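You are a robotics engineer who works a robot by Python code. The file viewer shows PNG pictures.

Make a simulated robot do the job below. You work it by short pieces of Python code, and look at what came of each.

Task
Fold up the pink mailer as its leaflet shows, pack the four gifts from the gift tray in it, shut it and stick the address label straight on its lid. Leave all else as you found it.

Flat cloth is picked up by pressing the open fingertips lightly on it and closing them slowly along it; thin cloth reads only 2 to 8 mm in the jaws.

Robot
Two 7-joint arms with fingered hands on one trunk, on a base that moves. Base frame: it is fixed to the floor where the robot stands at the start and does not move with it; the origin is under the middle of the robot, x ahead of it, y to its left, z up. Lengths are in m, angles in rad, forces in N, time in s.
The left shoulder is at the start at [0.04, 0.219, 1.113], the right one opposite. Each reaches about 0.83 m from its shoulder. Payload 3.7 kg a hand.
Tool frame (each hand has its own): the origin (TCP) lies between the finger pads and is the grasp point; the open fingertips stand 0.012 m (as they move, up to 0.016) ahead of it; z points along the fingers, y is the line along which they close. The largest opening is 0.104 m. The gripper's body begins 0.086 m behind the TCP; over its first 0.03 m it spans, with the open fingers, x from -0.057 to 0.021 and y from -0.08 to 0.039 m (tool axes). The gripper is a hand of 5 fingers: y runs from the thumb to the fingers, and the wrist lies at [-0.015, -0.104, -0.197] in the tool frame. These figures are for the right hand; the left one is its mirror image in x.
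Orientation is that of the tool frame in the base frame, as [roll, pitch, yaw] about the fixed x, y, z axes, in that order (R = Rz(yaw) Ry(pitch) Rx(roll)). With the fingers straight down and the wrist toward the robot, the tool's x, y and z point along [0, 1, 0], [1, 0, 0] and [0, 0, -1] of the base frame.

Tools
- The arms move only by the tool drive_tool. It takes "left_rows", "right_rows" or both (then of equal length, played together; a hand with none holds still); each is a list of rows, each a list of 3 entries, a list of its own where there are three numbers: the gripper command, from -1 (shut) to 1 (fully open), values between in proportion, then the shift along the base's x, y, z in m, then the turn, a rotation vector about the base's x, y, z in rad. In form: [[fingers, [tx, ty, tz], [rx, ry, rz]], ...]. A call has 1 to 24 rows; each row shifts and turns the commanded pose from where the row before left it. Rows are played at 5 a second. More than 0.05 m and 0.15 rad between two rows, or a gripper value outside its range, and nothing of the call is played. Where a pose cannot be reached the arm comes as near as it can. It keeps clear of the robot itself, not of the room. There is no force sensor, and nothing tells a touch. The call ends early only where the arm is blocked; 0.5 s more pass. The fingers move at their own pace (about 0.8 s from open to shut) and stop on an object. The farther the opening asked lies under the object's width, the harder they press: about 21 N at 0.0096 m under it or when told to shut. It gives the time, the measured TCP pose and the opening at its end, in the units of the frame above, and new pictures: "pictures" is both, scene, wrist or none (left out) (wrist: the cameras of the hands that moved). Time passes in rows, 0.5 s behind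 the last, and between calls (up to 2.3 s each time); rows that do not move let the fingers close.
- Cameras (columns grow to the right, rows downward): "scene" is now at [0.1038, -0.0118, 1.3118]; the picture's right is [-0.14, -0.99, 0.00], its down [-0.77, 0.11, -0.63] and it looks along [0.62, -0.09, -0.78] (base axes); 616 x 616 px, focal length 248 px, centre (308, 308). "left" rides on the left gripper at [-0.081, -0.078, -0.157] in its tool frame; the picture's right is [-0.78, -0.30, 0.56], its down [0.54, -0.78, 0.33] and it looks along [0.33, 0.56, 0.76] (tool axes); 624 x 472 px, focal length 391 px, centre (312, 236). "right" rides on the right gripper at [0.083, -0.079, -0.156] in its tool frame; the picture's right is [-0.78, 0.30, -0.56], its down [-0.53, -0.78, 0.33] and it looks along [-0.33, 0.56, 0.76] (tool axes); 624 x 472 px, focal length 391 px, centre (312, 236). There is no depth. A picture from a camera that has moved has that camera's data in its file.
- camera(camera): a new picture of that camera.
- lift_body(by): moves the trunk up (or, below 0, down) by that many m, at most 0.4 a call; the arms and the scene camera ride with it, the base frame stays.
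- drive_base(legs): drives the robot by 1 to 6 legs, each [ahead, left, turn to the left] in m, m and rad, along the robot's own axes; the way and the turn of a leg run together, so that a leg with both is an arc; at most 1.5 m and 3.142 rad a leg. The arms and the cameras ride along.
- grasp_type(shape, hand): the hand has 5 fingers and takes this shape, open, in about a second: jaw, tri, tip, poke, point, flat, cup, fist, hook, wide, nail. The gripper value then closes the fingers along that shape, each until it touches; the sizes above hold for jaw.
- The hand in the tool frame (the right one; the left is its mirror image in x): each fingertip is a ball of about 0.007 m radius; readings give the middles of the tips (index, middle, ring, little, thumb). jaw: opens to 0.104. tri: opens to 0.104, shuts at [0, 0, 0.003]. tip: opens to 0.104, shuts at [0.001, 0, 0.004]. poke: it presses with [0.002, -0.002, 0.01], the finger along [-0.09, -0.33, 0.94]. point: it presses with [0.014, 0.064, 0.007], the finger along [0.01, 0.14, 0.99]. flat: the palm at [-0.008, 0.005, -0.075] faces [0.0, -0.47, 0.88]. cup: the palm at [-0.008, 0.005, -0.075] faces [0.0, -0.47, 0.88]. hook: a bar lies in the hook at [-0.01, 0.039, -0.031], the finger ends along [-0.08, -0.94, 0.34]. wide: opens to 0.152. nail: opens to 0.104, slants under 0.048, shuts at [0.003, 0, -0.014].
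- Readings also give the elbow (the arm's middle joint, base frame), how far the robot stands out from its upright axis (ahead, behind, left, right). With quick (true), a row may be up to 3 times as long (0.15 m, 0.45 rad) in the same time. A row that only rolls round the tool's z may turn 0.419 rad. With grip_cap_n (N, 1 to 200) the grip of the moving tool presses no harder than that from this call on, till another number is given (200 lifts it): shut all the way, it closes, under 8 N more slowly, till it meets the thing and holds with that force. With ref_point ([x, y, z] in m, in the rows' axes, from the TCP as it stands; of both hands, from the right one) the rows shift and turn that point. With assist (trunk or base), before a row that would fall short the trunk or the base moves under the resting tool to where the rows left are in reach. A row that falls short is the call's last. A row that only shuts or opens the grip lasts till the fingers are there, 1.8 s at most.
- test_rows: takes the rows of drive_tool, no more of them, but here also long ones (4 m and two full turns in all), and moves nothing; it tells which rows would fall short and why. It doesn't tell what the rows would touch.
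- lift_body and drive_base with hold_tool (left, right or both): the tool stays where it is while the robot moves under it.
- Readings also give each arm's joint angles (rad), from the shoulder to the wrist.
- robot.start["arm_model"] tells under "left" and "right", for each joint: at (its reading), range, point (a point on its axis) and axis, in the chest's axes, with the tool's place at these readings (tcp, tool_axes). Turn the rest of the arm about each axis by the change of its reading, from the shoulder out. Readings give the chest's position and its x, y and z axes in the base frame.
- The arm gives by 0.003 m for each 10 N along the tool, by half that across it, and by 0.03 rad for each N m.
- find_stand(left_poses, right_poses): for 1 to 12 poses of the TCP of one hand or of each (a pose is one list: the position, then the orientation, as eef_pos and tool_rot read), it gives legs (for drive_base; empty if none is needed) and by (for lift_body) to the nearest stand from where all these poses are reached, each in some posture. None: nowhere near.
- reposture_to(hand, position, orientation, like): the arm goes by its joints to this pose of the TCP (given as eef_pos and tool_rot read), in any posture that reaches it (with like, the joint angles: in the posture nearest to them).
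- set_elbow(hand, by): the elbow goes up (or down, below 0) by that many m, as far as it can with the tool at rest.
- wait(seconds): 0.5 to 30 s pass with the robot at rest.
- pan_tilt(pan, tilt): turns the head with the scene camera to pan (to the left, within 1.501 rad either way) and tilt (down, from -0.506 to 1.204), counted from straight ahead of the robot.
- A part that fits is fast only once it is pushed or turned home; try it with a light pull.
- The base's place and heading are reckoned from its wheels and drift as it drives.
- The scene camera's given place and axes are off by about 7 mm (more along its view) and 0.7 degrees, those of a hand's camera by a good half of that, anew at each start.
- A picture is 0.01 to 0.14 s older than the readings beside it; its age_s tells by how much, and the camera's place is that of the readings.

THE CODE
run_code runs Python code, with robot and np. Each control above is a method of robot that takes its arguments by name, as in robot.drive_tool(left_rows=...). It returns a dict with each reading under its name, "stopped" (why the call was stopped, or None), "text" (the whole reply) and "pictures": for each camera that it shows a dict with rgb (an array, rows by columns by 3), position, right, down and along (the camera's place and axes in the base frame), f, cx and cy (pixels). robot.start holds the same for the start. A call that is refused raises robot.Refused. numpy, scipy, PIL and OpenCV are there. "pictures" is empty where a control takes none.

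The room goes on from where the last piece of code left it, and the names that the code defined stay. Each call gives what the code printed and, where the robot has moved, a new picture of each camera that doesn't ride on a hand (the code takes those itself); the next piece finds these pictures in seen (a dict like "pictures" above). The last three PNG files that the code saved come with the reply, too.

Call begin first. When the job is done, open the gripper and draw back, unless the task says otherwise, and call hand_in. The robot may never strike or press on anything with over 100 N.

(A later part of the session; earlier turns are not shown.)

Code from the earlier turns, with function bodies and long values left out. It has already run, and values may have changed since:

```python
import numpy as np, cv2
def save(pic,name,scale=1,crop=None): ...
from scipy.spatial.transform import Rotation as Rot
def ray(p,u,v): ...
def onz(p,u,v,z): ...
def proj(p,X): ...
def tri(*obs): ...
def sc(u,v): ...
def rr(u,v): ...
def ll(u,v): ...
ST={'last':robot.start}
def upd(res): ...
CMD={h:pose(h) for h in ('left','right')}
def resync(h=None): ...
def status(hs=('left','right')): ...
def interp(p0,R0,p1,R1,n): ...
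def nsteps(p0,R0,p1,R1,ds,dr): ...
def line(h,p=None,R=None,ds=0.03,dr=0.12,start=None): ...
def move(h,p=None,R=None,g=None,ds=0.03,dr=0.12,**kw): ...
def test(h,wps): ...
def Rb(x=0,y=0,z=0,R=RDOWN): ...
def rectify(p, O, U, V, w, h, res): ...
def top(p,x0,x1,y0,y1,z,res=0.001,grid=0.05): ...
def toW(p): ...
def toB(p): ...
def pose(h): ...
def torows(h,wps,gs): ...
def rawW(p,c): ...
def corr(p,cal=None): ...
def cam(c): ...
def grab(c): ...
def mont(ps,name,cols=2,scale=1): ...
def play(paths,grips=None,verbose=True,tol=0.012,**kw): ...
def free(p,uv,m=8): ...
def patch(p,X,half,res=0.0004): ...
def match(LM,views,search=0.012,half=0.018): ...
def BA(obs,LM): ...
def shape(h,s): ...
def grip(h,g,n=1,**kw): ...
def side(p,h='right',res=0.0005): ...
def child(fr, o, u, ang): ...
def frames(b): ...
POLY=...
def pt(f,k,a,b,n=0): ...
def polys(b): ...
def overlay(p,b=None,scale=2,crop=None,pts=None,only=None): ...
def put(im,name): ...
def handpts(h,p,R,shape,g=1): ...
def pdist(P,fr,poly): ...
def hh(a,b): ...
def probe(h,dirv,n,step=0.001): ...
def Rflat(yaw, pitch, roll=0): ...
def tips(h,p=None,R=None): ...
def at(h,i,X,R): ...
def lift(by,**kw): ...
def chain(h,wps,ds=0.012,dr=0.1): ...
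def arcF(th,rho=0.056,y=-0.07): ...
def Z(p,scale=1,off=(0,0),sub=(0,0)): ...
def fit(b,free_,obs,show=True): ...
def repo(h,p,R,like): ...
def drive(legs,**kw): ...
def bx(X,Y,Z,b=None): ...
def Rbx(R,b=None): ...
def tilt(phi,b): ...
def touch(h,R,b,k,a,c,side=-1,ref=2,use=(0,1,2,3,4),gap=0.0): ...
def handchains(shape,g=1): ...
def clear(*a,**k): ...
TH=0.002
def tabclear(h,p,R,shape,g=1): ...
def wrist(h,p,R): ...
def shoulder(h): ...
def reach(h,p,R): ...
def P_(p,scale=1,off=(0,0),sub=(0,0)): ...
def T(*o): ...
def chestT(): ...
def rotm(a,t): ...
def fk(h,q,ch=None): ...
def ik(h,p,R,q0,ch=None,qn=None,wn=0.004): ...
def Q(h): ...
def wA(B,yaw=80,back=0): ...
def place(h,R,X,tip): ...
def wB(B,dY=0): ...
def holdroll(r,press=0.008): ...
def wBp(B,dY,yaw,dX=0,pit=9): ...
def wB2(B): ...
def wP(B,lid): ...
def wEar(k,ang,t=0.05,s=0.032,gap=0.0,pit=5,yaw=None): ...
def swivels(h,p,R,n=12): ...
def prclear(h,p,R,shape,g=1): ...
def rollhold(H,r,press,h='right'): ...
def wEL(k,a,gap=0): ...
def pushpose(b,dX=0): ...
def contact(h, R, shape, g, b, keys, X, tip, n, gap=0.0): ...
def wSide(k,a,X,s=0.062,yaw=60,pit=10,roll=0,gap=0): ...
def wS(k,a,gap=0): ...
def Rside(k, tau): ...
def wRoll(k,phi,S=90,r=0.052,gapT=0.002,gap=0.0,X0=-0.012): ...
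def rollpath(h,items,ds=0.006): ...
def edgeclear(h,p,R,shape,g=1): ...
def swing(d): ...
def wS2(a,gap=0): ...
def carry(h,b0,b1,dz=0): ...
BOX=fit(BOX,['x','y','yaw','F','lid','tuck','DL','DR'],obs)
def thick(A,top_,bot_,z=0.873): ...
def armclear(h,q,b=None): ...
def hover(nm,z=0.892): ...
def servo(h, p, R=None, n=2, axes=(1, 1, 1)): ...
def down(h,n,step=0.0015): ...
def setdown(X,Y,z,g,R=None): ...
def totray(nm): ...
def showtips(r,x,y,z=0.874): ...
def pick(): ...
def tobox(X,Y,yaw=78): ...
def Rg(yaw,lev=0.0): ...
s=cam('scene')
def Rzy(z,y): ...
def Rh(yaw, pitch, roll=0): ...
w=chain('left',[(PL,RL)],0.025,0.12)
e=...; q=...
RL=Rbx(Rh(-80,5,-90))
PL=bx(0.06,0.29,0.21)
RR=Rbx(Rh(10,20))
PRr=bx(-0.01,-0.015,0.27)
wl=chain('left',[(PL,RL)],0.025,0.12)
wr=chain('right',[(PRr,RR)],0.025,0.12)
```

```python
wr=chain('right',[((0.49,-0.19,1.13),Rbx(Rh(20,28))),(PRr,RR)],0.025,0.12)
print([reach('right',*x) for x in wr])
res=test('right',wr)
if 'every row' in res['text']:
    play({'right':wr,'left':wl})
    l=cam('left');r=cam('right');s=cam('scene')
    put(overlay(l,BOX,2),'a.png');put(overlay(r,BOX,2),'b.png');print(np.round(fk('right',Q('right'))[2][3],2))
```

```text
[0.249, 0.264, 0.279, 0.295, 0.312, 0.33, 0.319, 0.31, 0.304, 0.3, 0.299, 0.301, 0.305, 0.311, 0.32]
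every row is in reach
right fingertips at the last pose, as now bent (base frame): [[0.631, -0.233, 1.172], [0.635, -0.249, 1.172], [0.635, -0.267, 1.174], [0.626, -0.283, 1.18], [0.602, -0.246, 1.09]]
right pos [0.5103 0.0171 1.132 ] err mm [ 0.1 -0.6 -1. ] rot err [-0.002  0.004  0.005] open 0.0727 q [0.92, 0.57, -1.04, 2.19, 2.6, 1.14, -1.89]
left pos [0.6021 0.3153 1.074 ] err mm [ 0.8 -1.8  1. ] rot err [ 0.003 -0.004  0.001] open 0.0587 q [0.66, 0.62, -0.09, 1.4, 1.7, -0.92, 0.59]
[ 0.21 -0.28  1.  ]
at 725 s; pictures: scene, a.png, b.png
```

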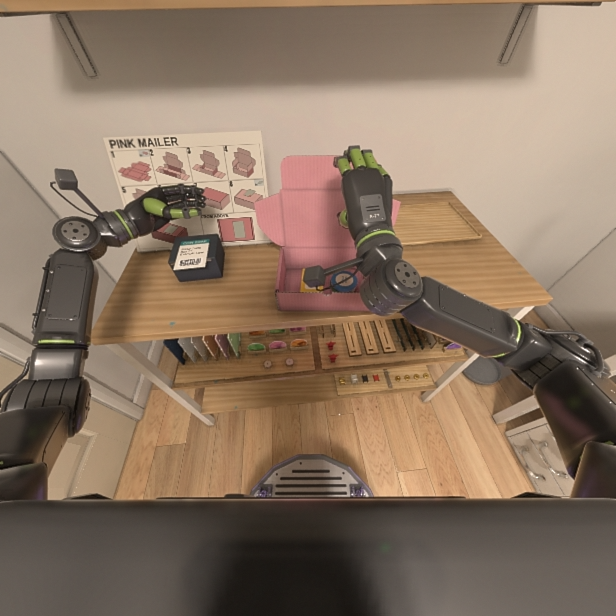

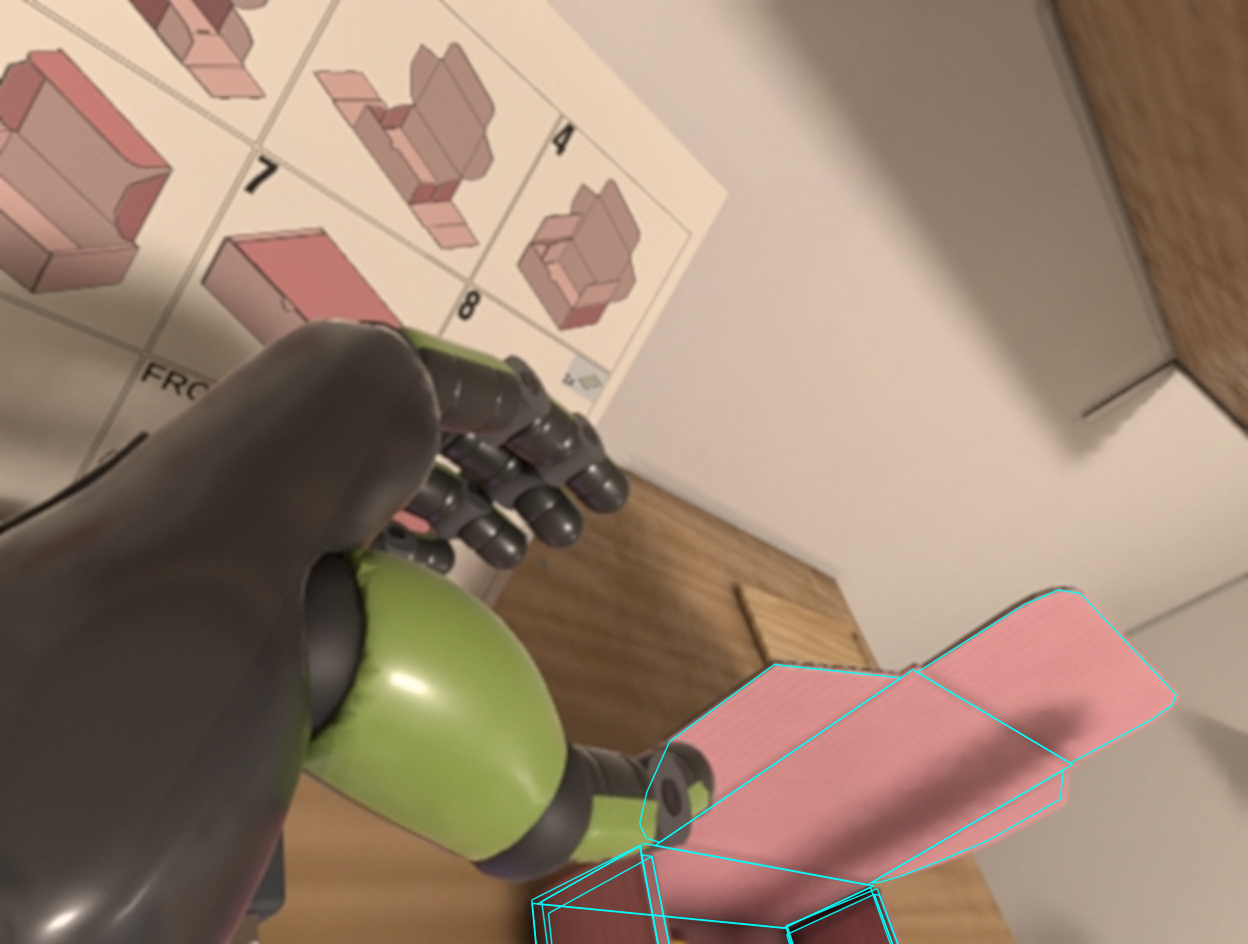

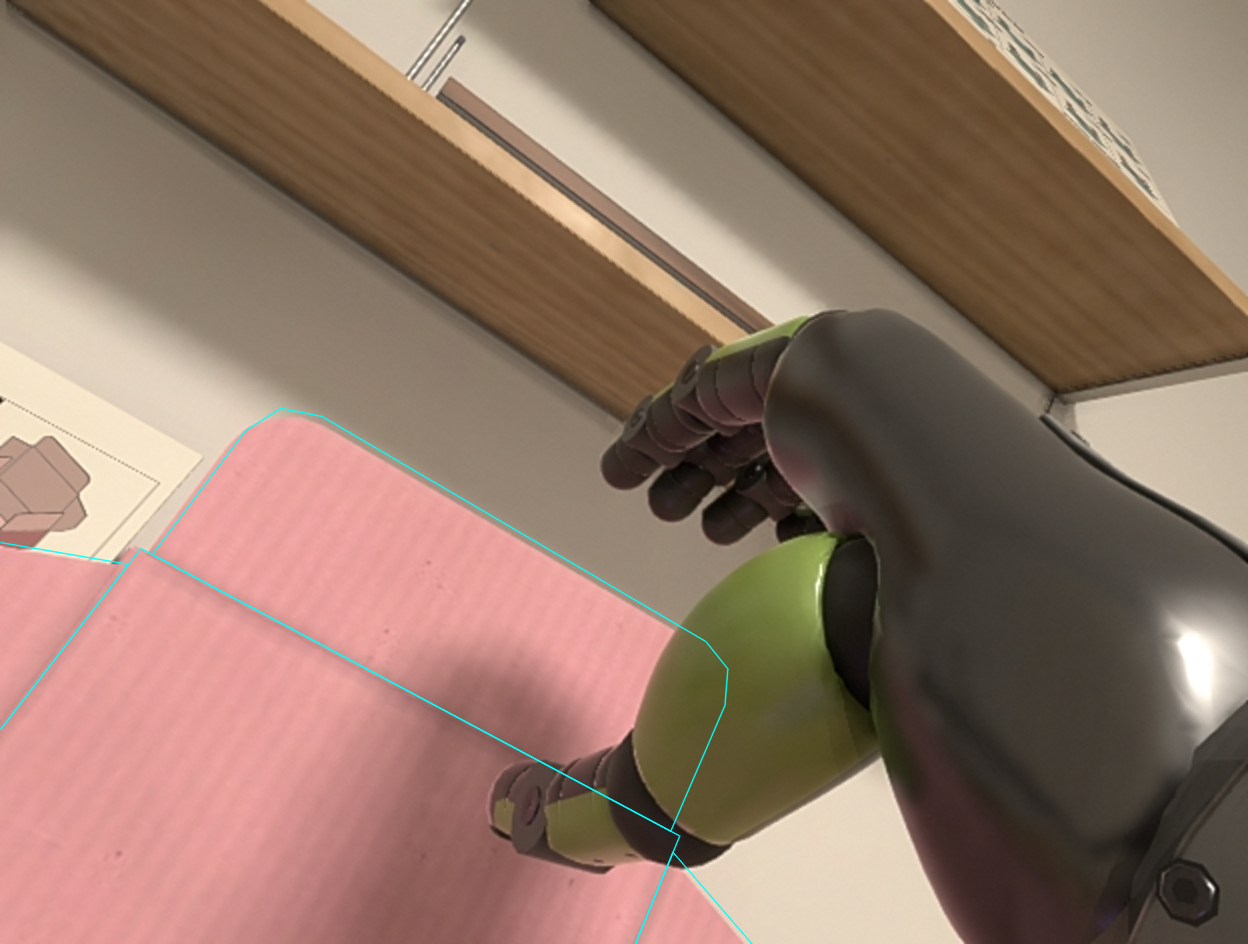

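```python
def closest(P,fr,poly):
    O,U,V,N=fr;O=O-N*TH/2;q=np.c_[(P-O)@U,(P-O)@V];pg=np.array(poly)
    A=pg;B=np.roll(pg,-1,0);d=B-A
    t=np.clip(((q[:,None]-A)*d).sum(-1)/(d*d).sum(-1),0,1);C=A+t[...,None]*d
    D=np.linalg.norm(C-q[:,None],axis=-1);c=C[np.arange(len(q)),D.argmin(1)]
    cr=d[:,0]*(q[:,None,1]-A[:,1])-d[:,1]*(q[:,None,0]-A[:,0]);ins=(cr>=0).all(1)|(cr<=0).all(1)
    c[ins]=q[ins];return O+c[:,:1]*U+c[:,1:]*V,c
def fingerpts(h,g,idx=(0,1,2),shape='jaw'):
    out=[]
    for i in idx:
        ch=np.array(handchains(shape,g)[-4+i])
        for a,b in zip(ch[:-1],ch[1:]): out.append(np.linspace(a,b,int(np.linalg.norm(b[:3]-a[:3])/0.001)+2))
    A=np.concatenate(out)
    if h=='left':A[:,0]*=-1
    return A[:,:3],A[:,3]
def fcontact(h,p,R,g,b,key,idx=(0,1,2)):
    L,r=fingerpts(h,g,idx);P=R.apply(L)+p;C,c=closest(P,frames(b)[key],POLY[key]);d=np.linalg.norm(P-C,axis=1);i=np.argmin(d-r)
    n=(P[i]-C[i])/d[i];return d[i]-r[i]-TH/2,C[i]+n*TH/2,n,c[i],L[i]
def rollplan(h,p,R,g,b,key,sched,idx=(0,1,2),step=1.0,press=0.0):
    # sched: list of (angle, R); keeps rolling contact between the fingers and the panel
    b=dict(b);out=[];p=np.array(p,float)
    for a1,R1 in sched:
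        n_=max(1,int(np.ceil(abs(a1-b[key])/step)));a0=b[key];R0=R;dR=(R1*R0.inv()).as_rotvec()
        for k in range(1,n_+1):
            gap,C,n,c,L=fcontact(h,p,R,g,b,key,idx);f0=frames(b)[key];loc=np.array([(C-f0[0])@f0[j] for j in (1,2,3)])
            hl=R.inv().apply(C-p)
            b[key]=a0+(a1-a0)*k/n_;R=Rot.from_rotvec(dR*k/n_)*R0;f1=frames(b)[key]
            p=f1[0]+sum(loc[j]*f1[j+1] for j in range(3))-R.apply(hl)
            for it in range(3):
                gap,C,n,c,L=fcontact(h,p,R,g,b,key,idx);p=p-n*gap
            out.append(dict(a=b[key],p=p.copy(),R=R,n=n,c=c,L=L,C=C))
    return out
def seat(h,R,g,b,key,X,tip,nthumb,idx=(0,1,2)):
    # thumb at X; slide along the panel until the fingers just touch its edge
    p,_=place(h,R,X,tip);U=frames(b)[key][1];p=p+U*0.03
    for i in range(200):
        gap=fcontact(h,p,R,g,b,key,idx)[0]
        if gap<0.0001: break
        p=p-U*max(gap*0.8,0.0001)
    return p
POLY['tuck']=[(a-0.0015 if a>0 else 0,c) for a,c in POLY['tuck']]
def thumbtip(g): return (0,-(0.0335+0.026*g),0.003)
g=0.1;f=frames(BOX);R0=Rbx(Rh(0,22))
p0=seat('right',R0,g,BOX,'tuck',pt(f,'lid',0.142,0.0,0.0075),thumbtip(g),None)
th=p0+R0.apply(thumbtip(g));print('thumb s',(th-f['lid'][0])@f['lid'][1],fcontact('right',p0,R0,g,BOX,'tuck'))
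PLAN=rollplan('right',p0,R0,g,BOX,'tuck',[(20,Rbx(Rh(0,5))),(70,Rbx(Rh(0,5))),(100,Rbx(Rh(0,15))),(145,Rbx(Rh(0,35)))])
Hg=frames(BOX)['lid'][0];q=Q('right')
for e in PLAN[7::8]:
    b=dict(BOX,tuck=e['a']);line_=(e['C']-Hg)/np.linalg.norm(e['C']-Hg);q,er=ik('right',e['p'],e['R'],q)
    print(round(e['a']),np.round(e['p'],3),'a',np.round(e['c'],3),'L',np.round(e['L'],3),'cone',round(np.degrees(np.arccos(line_@e['n']))),clear('right',e['p'],e['R'],'jaw',g,b,0.015),np.round(q,2))
```

```text
thumb s 0.1448153649630212 (np.float64(6.216219927226985e-05), array([ 0.6218864 , -0.00310629,  1.14965844]), array([ 0.88376282, -0.06181865,  0.46383373]), array([ 0.0665, -0.028 ]), array([-0.028     ,  0.03911316, -0.00410526]))
10 [0.615 0.025 1.115] a [ 0.066 -0.028] L [-0.028  0.039 -0.004] cone 51 {'lid': 0.5, 'tuck': -3.8} [ 0.98  0.34 -1.1   1.69  2.3   1.08 -1.68]
18 [0.61  0.026 1.115] a [ 0.066 -0.028] L [-0.028  0.039 -0.004] cone 46 {'lid': 0.5, 'tuck': -3.7} [ 0.96  0.35 -1.15  1.64  2.08  1.08 -1.52]
26 [0.602 0.026 1.113] a [ 0.066 -0.028] L [-0.028  0.039 -0.004] cone 46 {'lid': 7.0, 'tuck': -3.6} [ 0.94  0.35 -1.16  1.65  2.03  1.1  -1.49]
34 [0.593 0.027 1.109] a [ 0.066 -0.028] L [-0.028  0.039 -0.004] cone 47 {'tuck': -3.5} [ 0.93  0.36 -1.17  1.68  2.02  1.12 -1.5 ]
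42 [0.585 0.028 1.105] a [ 0.066 -0.028] L [-0.028  0.039 -0.004] cone 49 {'tuck': -3.4} [ 0.91  0.37 -1.17  1.71  2.01  1.13 -1.51]
50 [0.578 0.028 1.099] a [ 0.066 -0.028] L [-0.028  0.038 -0.003] cone 55 {'tuck': -3.2} [ 0.89  0.38 -1.18  1.73  2.    1.15 -1.51]
58 [0.572 0.028 1.093] a [ 0.061 -0.028] L [-0.028  0.035  0.   ] cone 48 {'tuck': -3.1} [ 0.88  0.38 -1.19  1.74  1.98  1.16 -1.51]
66 [0.567 0.029 1.086] a [ 0.06  -0.028] L [-0.028  0.035  0.   ] cone 42 {'tuck': -2.6} [ 0.86  0.39 -1.2   1.75  1.97  1.17 -1.5 ]
74 [0.562 0.029 1.079] a [ 0.058 -0.028] L [-0.028  0.035  0.   ] cone 36 {'tuck': -1.8} [ 0.85  0.39 -1.2   1.77  1.98  1.18 -1.52]
82 [0.558 0.029 1.071] a [ 0.057 -0.028] L [-0.028  0.035  0.   ] cone 29 {'tuck': -0.4} [ 0.84  0.4  -1.19  1.8   2.03  1.19 -1.57]
90 [0.555 0.03  1.064] a [0.052 0.006] L [0.006 0.035 0.004] cone 19 {'tuck': -0.0} [ 0.83  0.4  -1.19  1.83  2.09  1.19 -1.61]
98 [0.554 0.03  1.058] a [0.051 0.006] L [0.006 0.035 0.004] cone 12 {'tuck': -0.0} [ 0.82  0.4  -1.18  1.85  2.14  1.2  -1.64]
106 [0.552 0.03  1.052] a [0.049 0.006] L [0.006 0.035 0.004] cone 4 {'tuck': 0.0} [ 0.82  0.4  -1.17  1.88  2.22  1.21 -1.69]
114 [0.552 0.03  1.046] a [0.048 0.006] L [0.006 0.035 0.004] cone 6 {'tuck': -0.0} [ 0.83  0.4  -1.16  1.9   2.3   1.23 -1.74]
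122 [0.553 0.03  1.041] a [0.046 0.006] L [0.006 0.035 0.004] cone 14 {'tuck': 0.0} [ 0.84  0.4  -1.15  1.91  2.38  1.24 -1.79]
130 [0.554 0.03  1.037] a [ 0.045 -0.011] L [-0.011  0.035  0.004] cone 24 {'tuck': -0.0} [ 0.85  0.39 -1.13  1.92  2.47  1.26 -1.83]
138 [0.556 0.03  1.033] a [0.043 0.006] L [0.006 0.035 0.004] cone 33 {'tuck': -0.0} [ 0.87  0.39 -1.12  1.92  2.56  1.28 -1.88]
at 725 s; pictures: none, as the robot has not moved
```

```python
def showplan(h,PLAN,key,g,shape_,ref,every=8,b0=None):
    q=Q(h)
    for e in PLAN[every-1::every]+[PLAN[-1]]:
        b=dict(b0 or BOX);b[key]=e['a'];line_=(e['C']-ref)/np.linalg.norm(e['C']-ref);q,er=ik(h,e['p'],e['R'],q)
        print(round(e['a']),np.round(e['p'],3),'a',np.round(e['c'],3),'L',np.round(e['L'],3),'cone',round(np.degrees(np.arccos(line_@e['n']))),clear(h,e['p'],e['R'],shape_,g,b,0.015),np.round(q,2),round(er,3))
g=0.15;R0=Rbx(Rh(0,27))
p0=seat('right',R0,g,BOX,'tuck',pt(f,'lid',0.142,0.0,0.0075),thumbtip(g),None,(0,1))
th=p0+R0.apply(thumbtip(g));print('thumb s',(th-f['lid'][0])@f['lid'][1],fcontact('right',p0,R0,g,BOX,'tuck',(0,1)))
PLAN=rollplan('right',p0,R0,g,BOX,'tuck',[(22,Rbx(Rh(0,7))),(75,Rbx(Rh(0,3))),(90,Rbx(Rh(0,8)))],(0,1))
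showplan('right',PLAN,'tuck',g,'tri',Hg)
```

```text
thumb s 0.13833262161058854 (np.float64(9.613227256822284e-05), array([0.62393826, 0.0318357 , 1.15006375]), array([ 0.49336401, -0.0345105 ,  0.86913807]), array([0.0665, 0.007 ]), array([ 0.007   ,  0.045636, -0.01752 ]))
10 [0.619 0.025 1.109] a [0.066 0.007] L [ 0.007  0.046 -0.018] cone 18 {'lid': -1.2, 'tuck': 0.1} [ 0.99  0.34 -1.08  1.7   2.41  1.09 -1.76] 0.0
18 [0.615 0.025 1.109] a [0.066 0.007] L [ 0.007  0.046 -0.018] cone 12 {'lid': -2.6, 'tuck': 0.1} [ 0.96  0.34 -1.12  1.65  2.18  1.07 -1.59] 0.0
26 [0.609 0.026 1.108] a [0.066 0.007] L [ 0.007  0.046 -0.017] cone 16 {'lid': 0.6, 'tuck': 0.1} [ 0.95  0.34 -1.15  1.63  2.06  1.08 -1.5 ] 0.0
34 [0.601 0.026 1.105] a [0.066 0.007] L [ 0.007  0.046 -0.017] cone 17 {'lid': 8.0, 'tuck': 0.1} [ 0.93  0.35 -1.16  1.66  2.04  1.1  -1.5 ] 0.0
42 [0.593 0.027 1.1  ] a [0.066 0.007] L [ 0.007  0.046 -0.017] cone 18 {'lid': 14.8, 'tuck': 0.1} [ 0.91  0.36 -1.17  1.67  2.01  1.12 -1.49] 0.0
50 [0.586 0.027 1.094] a [0.066 0.007] L [ 0.007  0.046 -0.017] cone 19 {'tuck': 0.1} [ 0.89  0.37 -1.18  1.69  1.98  1.13 -1.48] 0.0
58 [0.58  0.028 1.088] a [0.066 0.007] L [ 0.007  0.046 -0.017] cone 20 {'tuck': 0.0} [ 0.88  0.37 -1.19  1.69  1.95  1.15 -1.47] 0.0
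66 [0.575 0.028 1.081] a [0.066 0.007] L [ 0.007  0.046 -0.017] cone 20 {'tuck': 0.0} [ 0.86  0.37 -1.2   1.69  1.92  1.16 -1.45] 0.0
74 [0.571 0.029 1.073] a [0.047 0.006] L [0.006 0.036 0.004] cone 31 {'tuck': -0.0} [ 0.85  0.38 -1.21  1.69  1.88  1.17 -1.42] 0.0
82 [0.568 0.029 1.067] a [0.045 0.006] L [0.006 0.036 0.004] cone 24 {'tuck': 0.0} [ 0.84  0.38 -1.21  1.72  1.93  1.17 -1.46] 0.0
90 [0.565 0.029 1.061] a [0.044 0.006] L [0.006 0.036 0.004] cone 17 {'tuck': -0.0} [ 0.83  0.39 -1.2   1.75  1.98  1.17 -1.51] 0.0
90 [0.565 0.029 1.061] a [0.044 0.006] L [0.006 0.036 0.004] cone 17 {'tuck': -0.0} [ 0.83  0.39 -1.2   1.75  1.98  1.17 -1.51] 0.0
at 725 s; pictures: none, as the robot has not moved
```

```python
shape('right','tri')
def withg(p,R,g0,g1): return p+R.apply(np.array(thumbtip(g0))-np.array(thumbtip(g1)))
pA=withg(p0,R0,0.15,0.5);zt=R0.apply([0,0,1])
RL=Rbx(Rh(-112,8,-90));PL=bx(0.055,0.27,0.20)
print(reach('left',PL,RL),prclear('left',PL,RL,'jaw',0),clear('right',pA,R0,'tri',0.5,BOX,0.03),clear('right',pA-0.03*zt,R0,'tri',0.5,BOX,0.03))
play({'right':chain('right',[(pA-[0.05,0,-0.005],R0)],0.015,0.08),'left':chain('left',[(PL,RL)],0.02,0.1)},{'right':0.5})
move('right',pA-[0.006,0,0],ds=0.008)
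servo('right',pA-[0.003,0,0])
l=cam('left');r=cam('right')
put(overlay(l,BOX,2,pts=tips('right')[[0,1,4]]),'a.png');put(overlay(r,BOX,2),'b.png')
```

```text
tri 0.0982 [[0.0092, 0.0568, 0.0039], [-0.0083, 0.0589, 0.0039], [-0.0245, -0.0073, -0.0506], [-0.0374, -0.0083, -0.0569], [0.0005, -0.0581, 0.0029]] [0.5103 0.017  1.132 ]
0.605 69.2 {'lid': 0.1, 'tuck': 4.1} {'lid': 28.2, 'tuck': 12.4}
right pos [0.5773 0.0226 1.1217] err mm [ 0.6 -2.  -0.3] rot err [ 0.002  0.003 -0.005] open 0.0781 q [1.01, 0.37, -1.04, 1.92, 2.66, 1.28, -1.97]
left pos [0.596  0.2966 1.0617] err mm [ 1.1 -1.  -1.3] rot err [0.004 0.003 0.002] open 0.0587 q [1.19, 0.46, -0.24, 0.48, 1.86, -1.62, 0.01]
right pos [0.6207 0.024  1.1164] err mm [ 0.  -0.6 -0.6] rot err [ 0.002  0.003 -0.005] open 0.0781 q [1.04, 0.33, -1.03, 1.74, 2.65, 1.16, -1.92]
servo [0.6252 0.0248 1.1155] cmd [0.625  0.0262 1.1167]
at 732 s; pictures: scene, a.png, b.png
```

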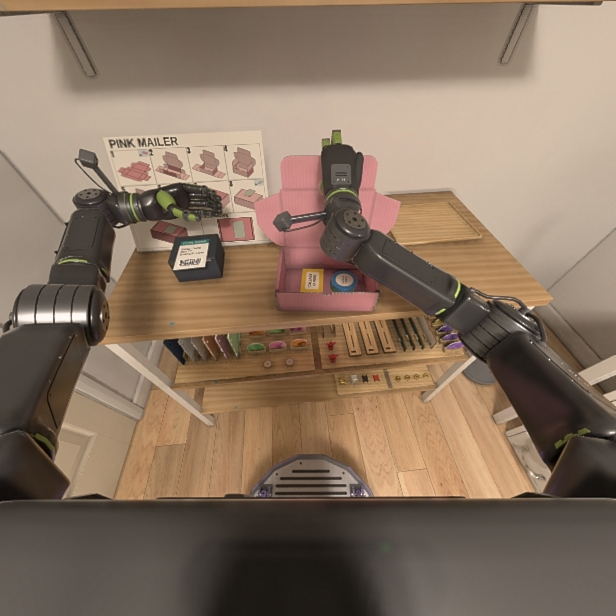

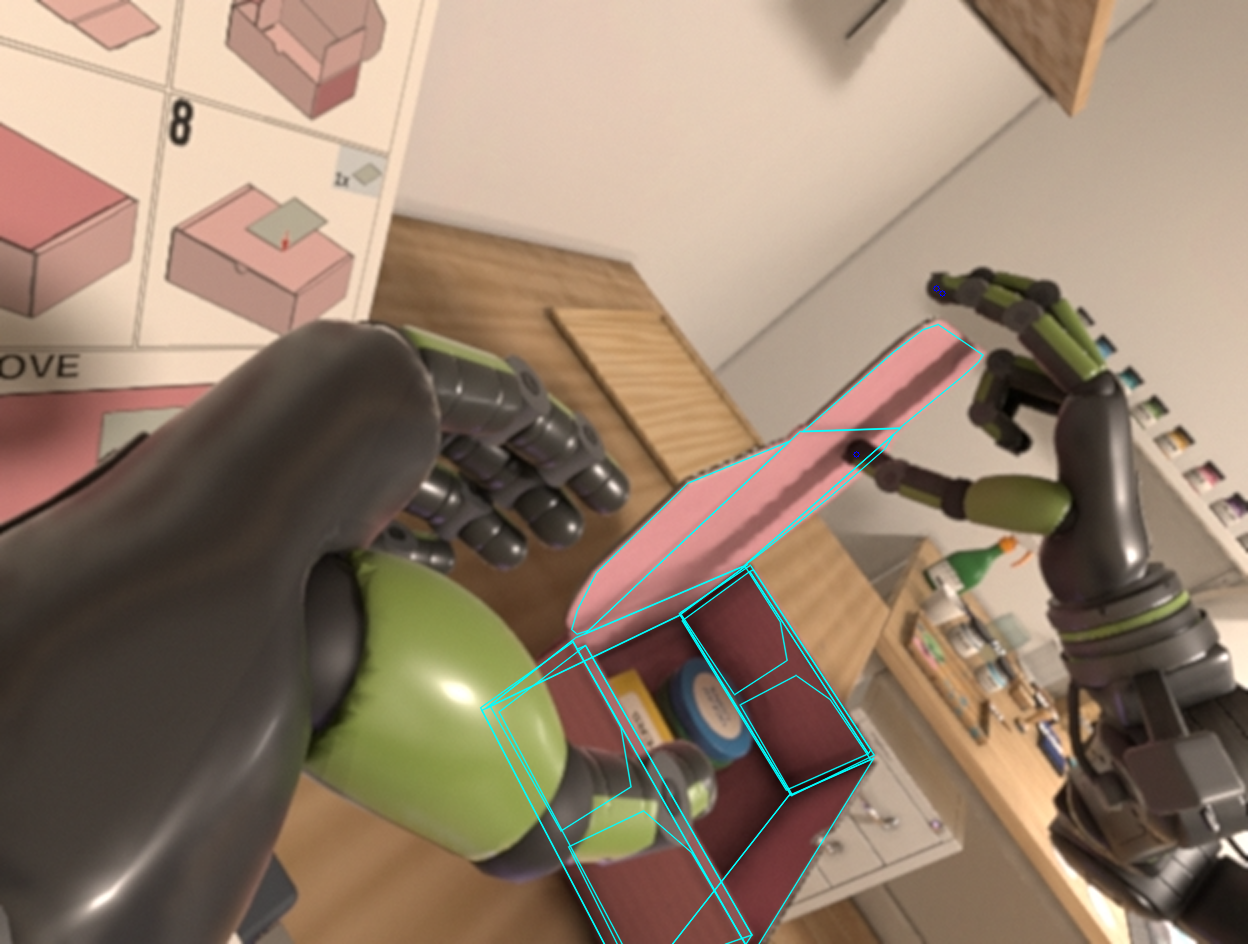

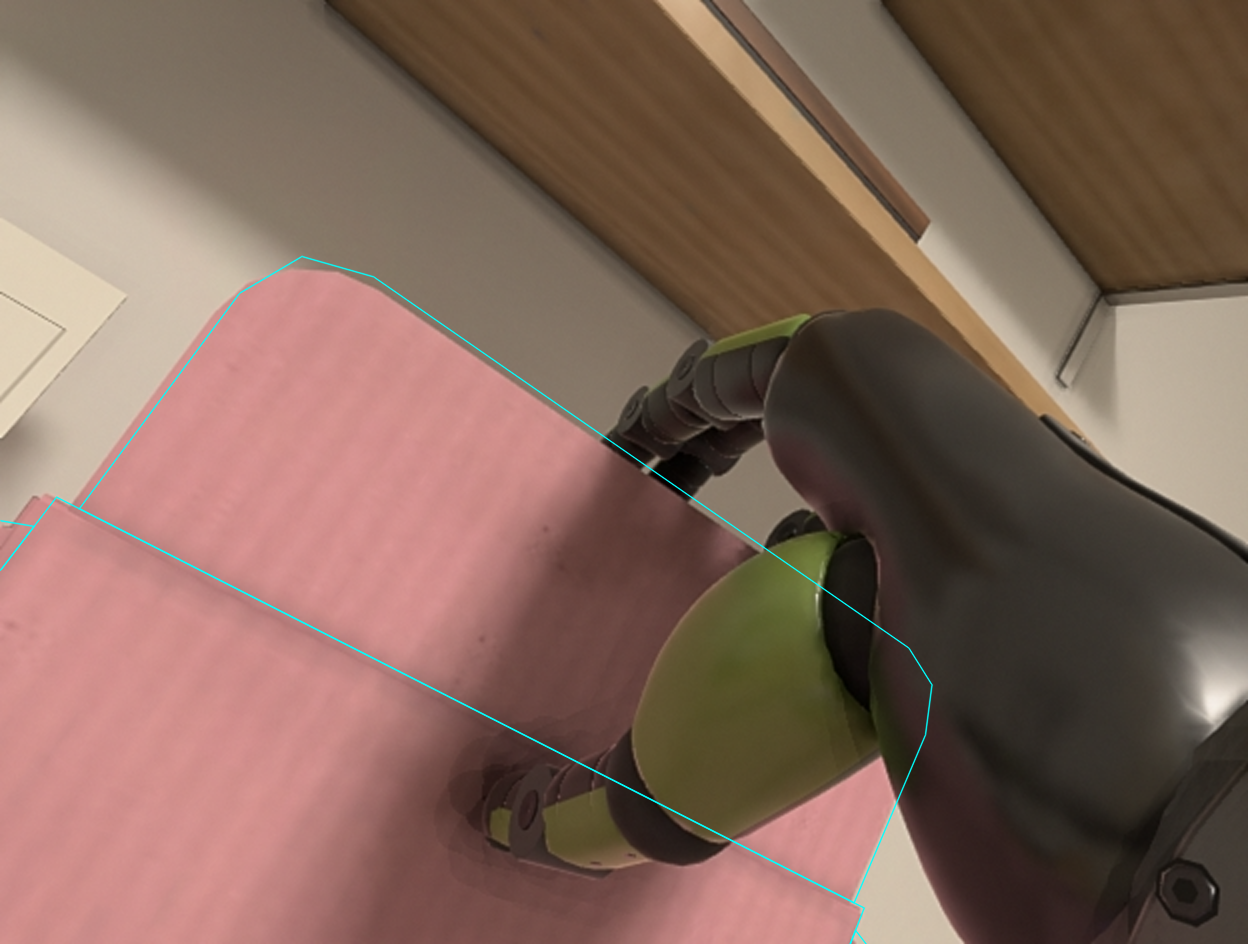

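```python
PLAN=rollplan('right',p0,R0,g,BOX,'tuck',[(22,Rbx(Rh(0,10))),(45,Rbx(Rh(0,5))),(75,Rbx(Rh(0,3))),(90,Rbx(Rh(0,8)))],(0,1))
def runplan(h,PLAN,a0,a1,stride=3,off=(0,0,0),**kw):
    E=[e for e in PLAN if a0<e['a']<=a1+1e-6];E=E[::-1][::stride][::-1]
    return play({h:[(e['p']+off,e['R']) for e in E]},**kw)
play(*rollpath('right',[(p0,R0,0.15)],0.003))
l0=cam('left')
runplan('right',PLAN,2,22,2);l1=cam('left')
runplan('right',PLAN,22,45,3);l2=cam('left')
cr=(250,110,560,420)
mont([overlay(l0,BOX,2,cr),overlay(l1,dict(BOX,tuck=22),2,cr),overlay(l2,dict(BOX,tuck=45),2,cr)],'c.png',2);print(ST['last']['right_fingertips'])
```

```text
right pos [0.6229 0.0217 1.1085] err mm [ 0.3 -3.2 -0.4] rot err [ 0.004 -0.    -0.005] open 0.06 q [1.03, 0.33, -1.04, 1.73, 2.63, 1.14, -1.9]
right pos [0.6098 0.0254 1.1094] err mm [-1.5 -0.3  0.8] rot err [0.007 0.009 0.003] open 0.0606 q [0.93, 0.34, -1.09, 1.68, 2.15, 1.06, -1.6]
right pos [0.5905 0.0269 1.1054] err mm [-0.1 -0.2  7.2] rot err [ 0.011 -0.003  0.003] open 0.0608 q [0.89, 0.36, -1.14, 1.69, 1.99, 1.1, -1.5]
[[0.009, 0.0394, 0.0049], [-0.008, 0.0368, 0.0052], [-0.025, -0.0075, -0.0554], [-0.0361, -0.0088, -0.0619], [0.0001, -0.0383, 0.0034]]
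at 738 s; pictures: scene, c.png
```

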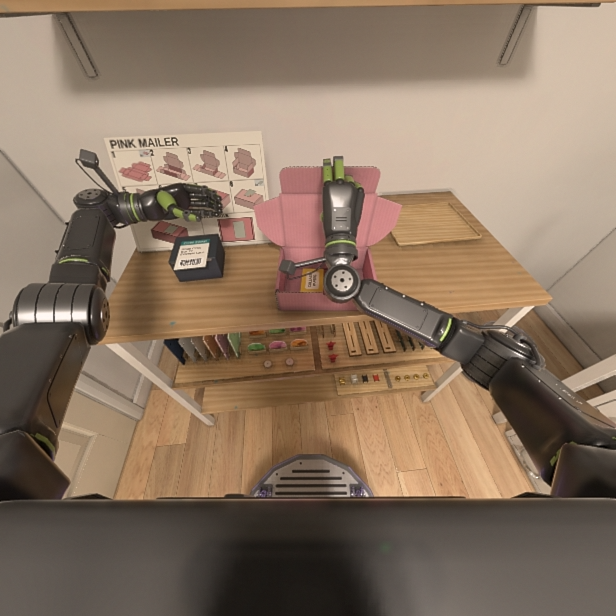

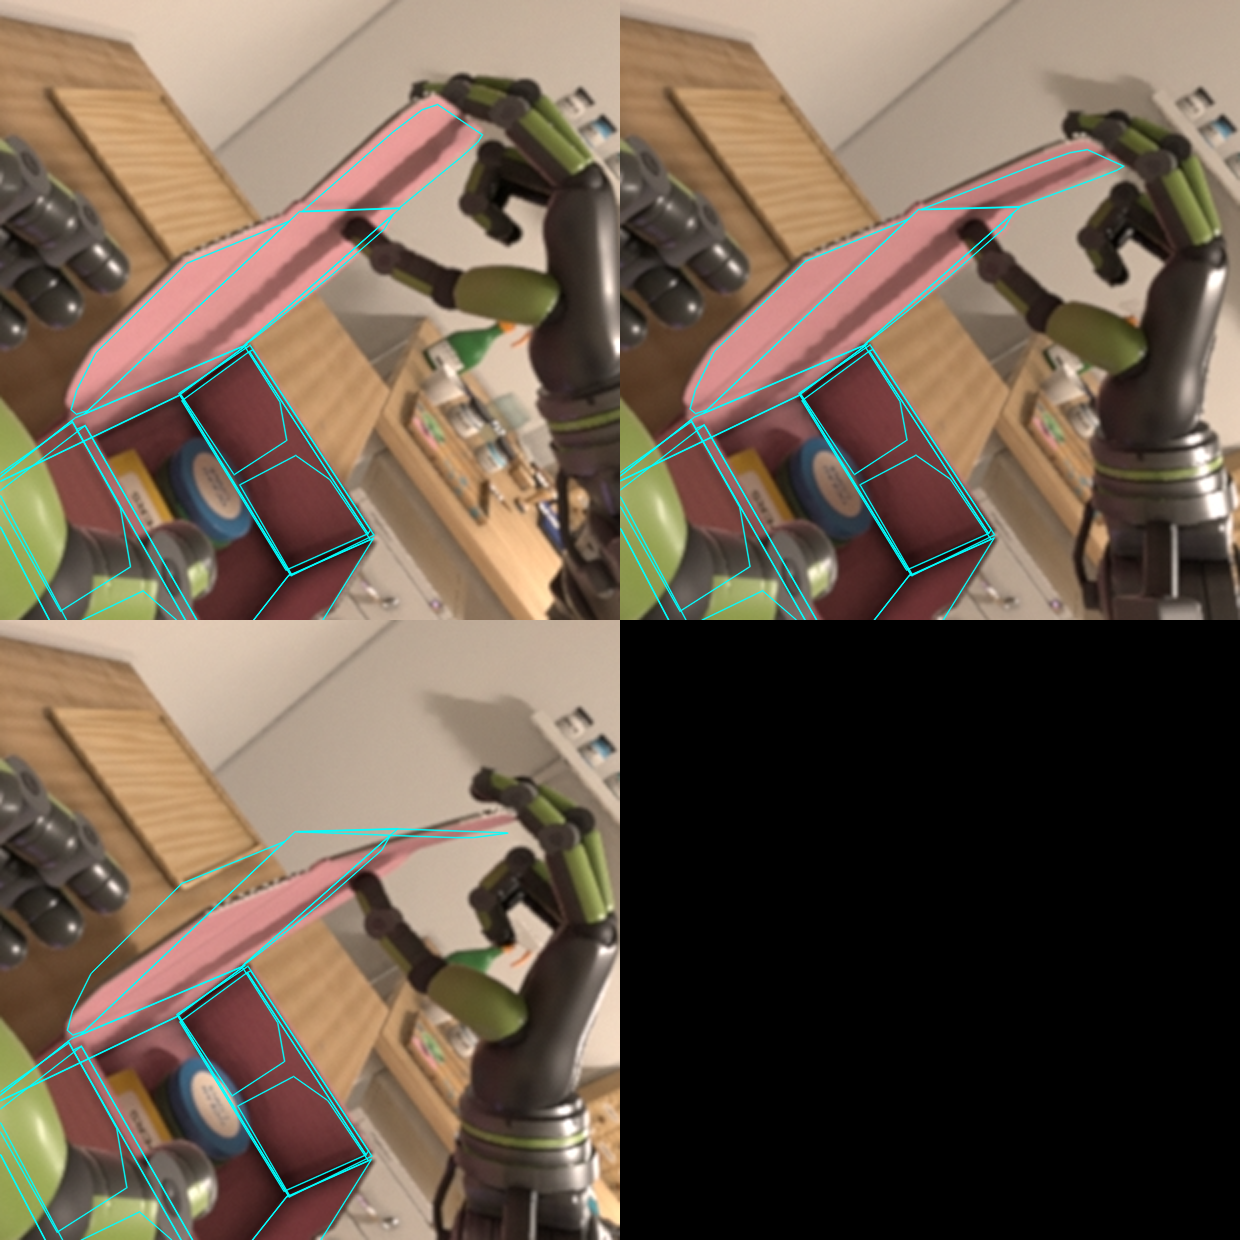

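```python
z=Z(l2,2,(250,110),(0,620))
b=fit(dict(BOX,lid=8,tuck=20),['lid','tuck'],[z('lid',.148,.106,325,861),z('DL',.064,-.12,207,915),z('tuck',.0665,.084,487,812),z('tuck',.0665,-.084,517,818)])
e=[e for e in PLAN if e['a']<=45][-1];C=e['C']
wp=[]
for k in range(1,8):
    Rk=Rbx(Rh(0,5-2*k));wp.append((C+(Rk*e['R'].inv()).apply(e['p']-C),Rk))
print(clear('right',*wp[-1],'tri',0.15,dict(BOX,tuck=45),0.03),np.round(wrist('right',*wp[-1]),3))
test('right',wp)
play({'right':wp});l1=cam('left')
mont([overlay(l1,dict(BOX,tuck=45),3,cr)],'c.png',1);print(ST['last']['right_fingertips'])
```

```text
{'lid': 2.5, 'tuck': 17.7} res [2.8 1.4 4.  3. ]
{'F': -3.9, 'lid': -0.2, 'tuck': 0.1, 'FL': 28.0, 'SL': 27.5, 'ML': 23.0, 'IL': 23.6} [0.421 0.024 0.969]
every row is in reach
right fingertips at the last pose, as now bent (base frame): [[0.699, -0.214, 1.142], [0.7, -0.232, 1.139], [0.65, -0.251, 1.087], [0.644, -0.263, 1.085], [0.71, -0.223, 1.065]]
right pos [0.5995 0.025  1.1029] err mm [ 0.  -1.6  0.2] rot err [0.004 0.004 0.002] open 0.0576 q [0.91, 0.32, -1.21, 1.46, 1.64, 1.17, -1.18]
[[0.0084, 0.0335, 0.0039], [-0.008, 0.0368, 0.0052], [-0.025, -0.0075, -0.0554], [-0.0361, -0.0088, -0.0619], [0.0001, -0.0383, 0.0034]]
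at 740 s; pictures: scene, c.png
```

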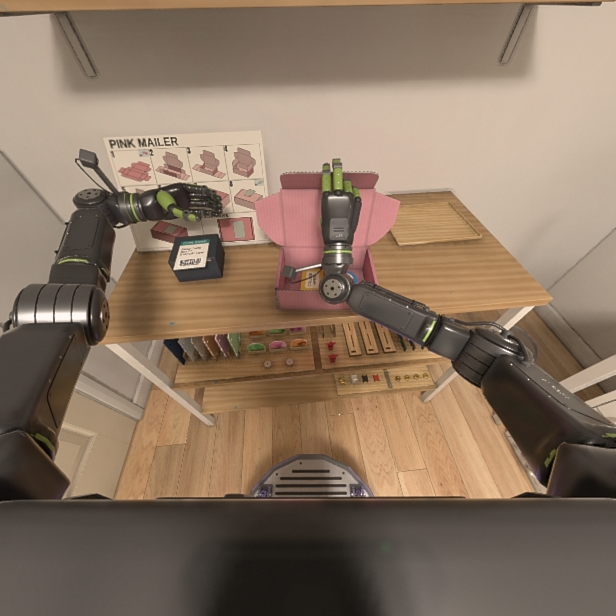

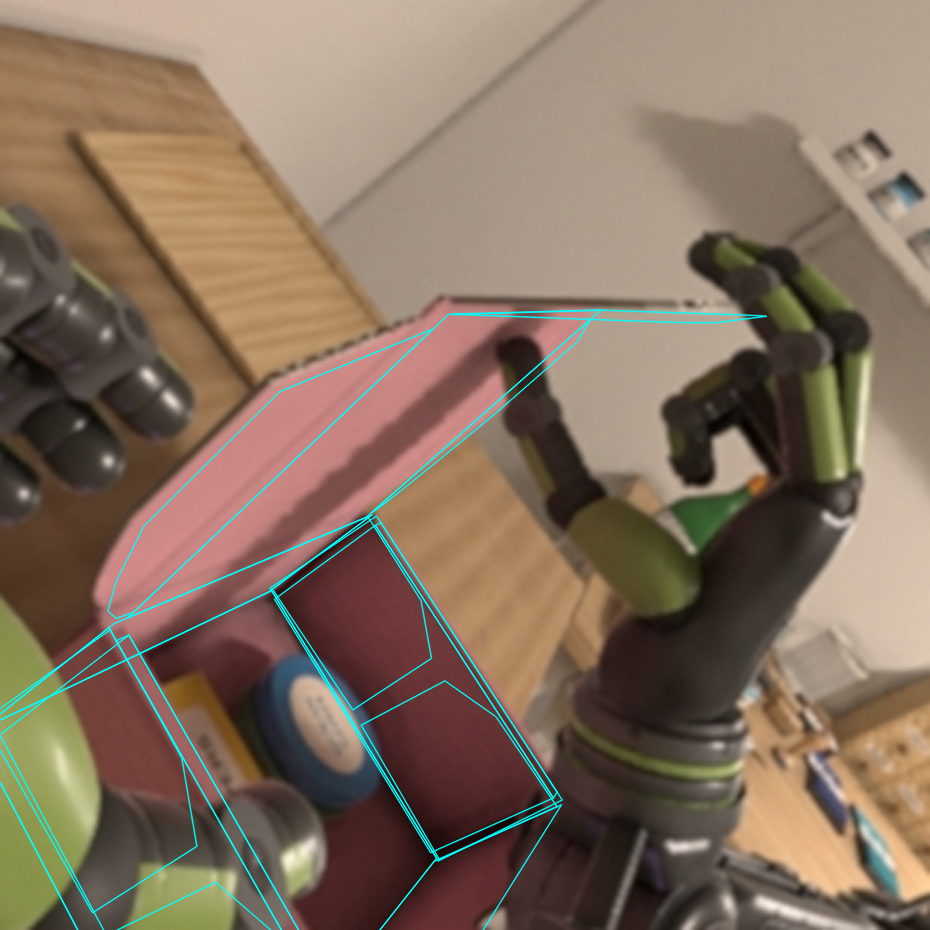

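```python
PLAN2=rollplan('right',*CMD['right'],0.15,dict(BOX,tuck=45),'tuck',[(52,Rbx(Rh(0,-3))),(65,Rbx(Rh(0,3))),(80,Rbx(Rh(0,10))),(92,Rbx(Rh(0,17)))],(0,1))
showplan('right',PLAN2,'tuck',0.15,'tri',Hg,4)
mnF=min(clear('right',e['p'],e['R'],'tri',0.15,BOX,0.1).get('F',99) for e in PLAN2[3:]);print(mnF)
if mnF>0:
    runplan('right',PLAN2,45,70,3);l1=cam('left')
    runplan('right',PLAN2,70,92,3);l2=cam('left')
    mont([overlay(l1,dict(BOX,tuck=70),2,cr),overlay(l2,dict(BOX,tuck=92),2,cr)],'c.png',2);print(ST['last']['right_fingertips'])
```

```text
49 [0.594 0.027 1.098] a [0.066 0.007] L [ 0.007  0.046 -0.017] cone 9 {'F': 9.3, 'lid': 7.1, 'tuck': 0.1} [ 0.89  0.32 -1.2   1.51  1.7   1.15 -1.25] 0.0
53 [0.588 0.027 1.094] a [0.066 0.007] L [ 0.007  0.046 -0.017] cone 13 {'lid': 13.7, 'tuck': 0.1} [ 0.88  0.34 -1.19  1.57  1.77  1.14 -1.32] 0.0
57 [0.584 0.028 1.09 ] a [0.066 0.007] L [ 0.007  0.046 -0.017] cone 15 {'tuck': 0.1} [ 0.86  0.35 -1.18  1.61  1.8   1.14 -1.36] 0.0
61 [0.58  0.028 1.086] a [0.066 0.007] L [ 0.007  0.046 -0.017] cone 17 {'tuck': 0.0} [ 0.85  0.35 -1.18  1.64  1.84  1.13 -1.4 ] 0.0
65 [0.576 0.028 1.082] a [0.066 0.007] L [ 0.007  0.046 -0.017] cone 20 {'tuck': 0.0} [ 0.84  0.36 -1.17  1.68  1.88  1.13 -1.44] 0.0
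69 [0.572 0.028 1.077] a [0.066 0.007] L [ 0.007  0.046 -0.017] cone 22 {'tuck': 0.0} [ 0.83  0.37 -1.17  1.71  1.92  1.14 -1.47] 0.0
73 [0.57  0.029 1.074] a [ 0.046 -0.011] L [-0.011  0.036  0.004] cone 32 {'tuck': 0.0} [ 0.82  0.37 -1.16  1.73  1.96  1.14 -1.51] 0.0
77 [0.567 0.029 1.071] a [ 0.046 -0.011] L [-0.011  0.036  0.004] cone 29 {'tuck': -0.0} [ 0.82  0.37 -1.16  1.76  2.01  1.14 -1.55] 0.0
81 [0.565 0.029 1.069] a [0.045 0.006] L [0.006 0.036 0.004] cone 25 {'tuck': -0.0} [ 0.82  0.38 -1.15  1.78  2.05  1.15 -1.59] 0.0
85 [0.563 0.029 1.066] a [0.044 0.006] L [0.006 0.036 0.004] cone 21 {'tuck': -0.0} [ 0.81  0.38 -1.14  1.81  2.11  1.15 -1.63] 0.0
89 [0.562 0.029 1.063] a [0.043 0.006] L [0.006 0.036 0.004] cone 17 {'tuck': 0.0} [ 0.82  0.38 -1.13  1.83  2.17  1.16 -1.68] 0.0
92 [0.56  0.029 1.062] a [0.043 0.006] L [0.006 0.036 0.004] cone 14 {'tuck': 0.0} [ 0.82  0.38 -1.13  1.85  2.21  1.17 -1.71] 0.0
9.3
right pos [0.5718 0.0275 1.0761] err mm [ 0.3 -1.   0. ] rot err [ 0.007 -0.002  0.004] open 0.059 q [0.83, 0.37, -1.16, 1.73, 1.93, 1.14, -1.48]
right pos [0.5599 0.0287 1.0635] err mm [-0.5 -0.6  1.9] rot err [ 0.003 -0.011  0.004] open 0.0598 q [0.81, 0.38, -1.12, 1.86, 2.2, 1.17, -1.71]
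[[0.0098, 0.0356, 0.0035], [-0.008, 0.0368, 0.0052], [-0.025, -0.0075, -0.0554], [-0.0361, -0.0088, -0.0619], [0.0001, -0.0383, 0.0034]]
at 745 s; pictures: scene, c.png
```

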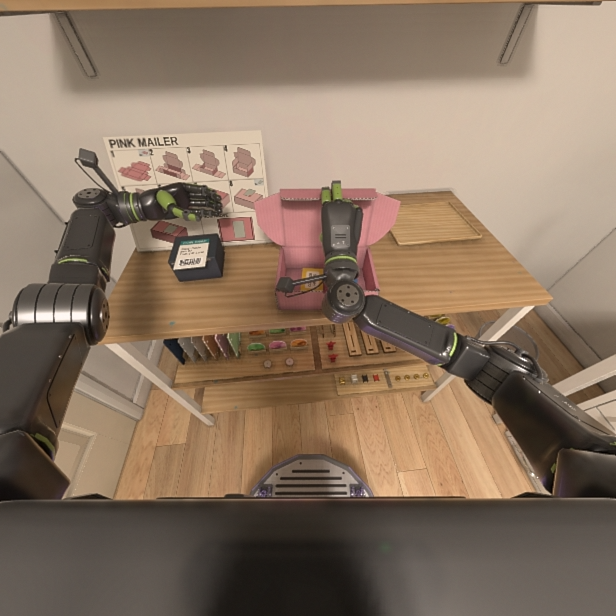

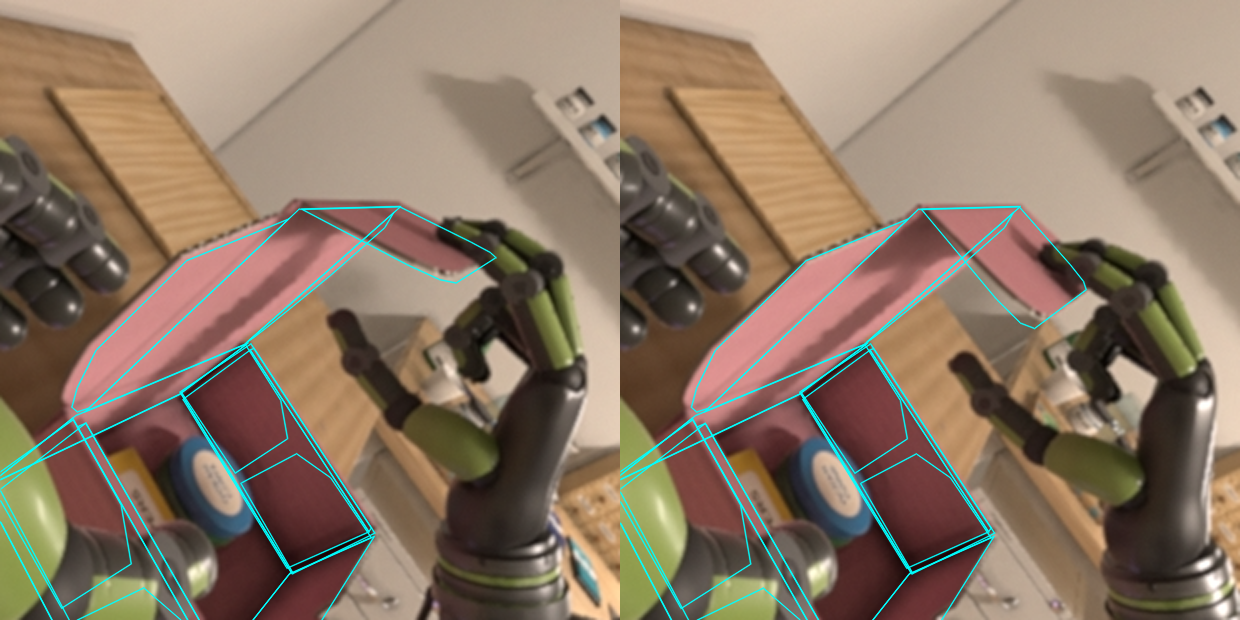

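```python
PLAN3=rollplan('right',*CMD['right'],0.15,dict(BOX,tuck=92),'tuck',[(120,Rbx(Rh(0,24))),(160,Rbx(Rh(0,30)))],(0,1))
showplan('right',PLAN3,'tuck',0.15,'tri',Hg,8)
runplan('right',PLAN3,92,120,3);l1=cam('left')
runplan('right',PLAN3,120,135,3);l2=cam('left')
mont([overlay(l1,dict(BOX,tuck=120),2,cr),overlay(l2,dict(BOX,tuck=135),2,cr)],'c.png',2);print(ST['last']['right_fingertips'])
```

```text
100 [0.559 0.029 1.056] a [0.042 0.006] L [0.006 0.036 0.004] cone 7 {'tuck': 0.0} [ 0.81  0.38 -1.11  1.87  2.25  1.18 -1.75] 0.0
108 [0.559 0.029 1.051] a [0.04  0.006] L [0.006 0.036 0.004] cone 3 {'tuck': -0.0} [ 0.81  0.38 -1.11  1.88  2.3   1.18 -1.77] 0.0
116 [0.559 0.029 1.046] a [0.039 0.006] L [0.006 0.036 0.004] cone 11 {'tuck': 0.0} [ 0.81  0.38 -1.1   1.88  2.34  1.19 -1.79] 0.0
124 [0.56  0.029 1.042] a [0.038 0.006] L [0.006 0.036 0.004] cone 20 {'tuck': -0.0} [ 0.81  0.38 -1.1   1.88  2.37  1.2  -1.81] 0.0
132 [0.562 0.029 1.038] a [0.037 0.006] L [0.006 0.036 0.004] cone 29 {'tuck': -0.0} [ 0.81  0.38 -1.1   1.88  2.4   1.2  -1.82] 0.0
140 [0.565 0.029 1.034] a [0.036 0.006] L [0.006 0.036 0.004] cone 39 {'tuck': -0.0} [ 0.82  0.37 -1.09  1.87  2.42  1.2  -1.83] 0.0
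148 [0.567 0.029 1.031] a [0.035 0.006] L [0.006 0.036 0.004] cone 49 {'tuck': -0.0} [ 0.82  0.37 -1.09  1.86  2.45  1.2  -1.84] 0.0
156 [0.571 0.029 1.029] a [0.033 0.006] L [0.006 0.036 0.004] cone 59 {'lid': 14.8, 'tuck': -0.0} [ 0.83  0.37 -1.08  1.85  2.48  1.2  -1.85] 0.0
160 [0.572 0.028 1.028] a [0.033 0.006] L [0.006 0.036 0.004] cone 64 {'lid': 12.7, 'tuck': -0.0} [ 0.83  0.37 -1.08  1.85  2.49  1.2  -1.85] 0.0
right pos [0.5578 0.0281 1.0444] err mm [-1.7 -1.2  0.2] rot err [ 0.001 -0.006  0.001] open 0.0602 q [0.81, 0.38, -1.1, 1.9, 2.36, 1.2, -1.81]
right pos [0.5628 0.0271 1.0386] err mm [-0.2 -2.   2.2] rot err [-0.002 -0.014 -0.001] open 0.0594 q [0.81, 0.38, -1.09, 1.89, 2.39, 1.2, -1.83]
[[0.0079, 0.0364, 0.0046], [-0.0085, 0.0376, 0.0048], [-0.025, -0.0075, -0.0554], [-0.0361, -0.0088, -0.0619], [0.0001, -0.0383, 0.0034]]
at 749 s; pictures: scene, c.png
```

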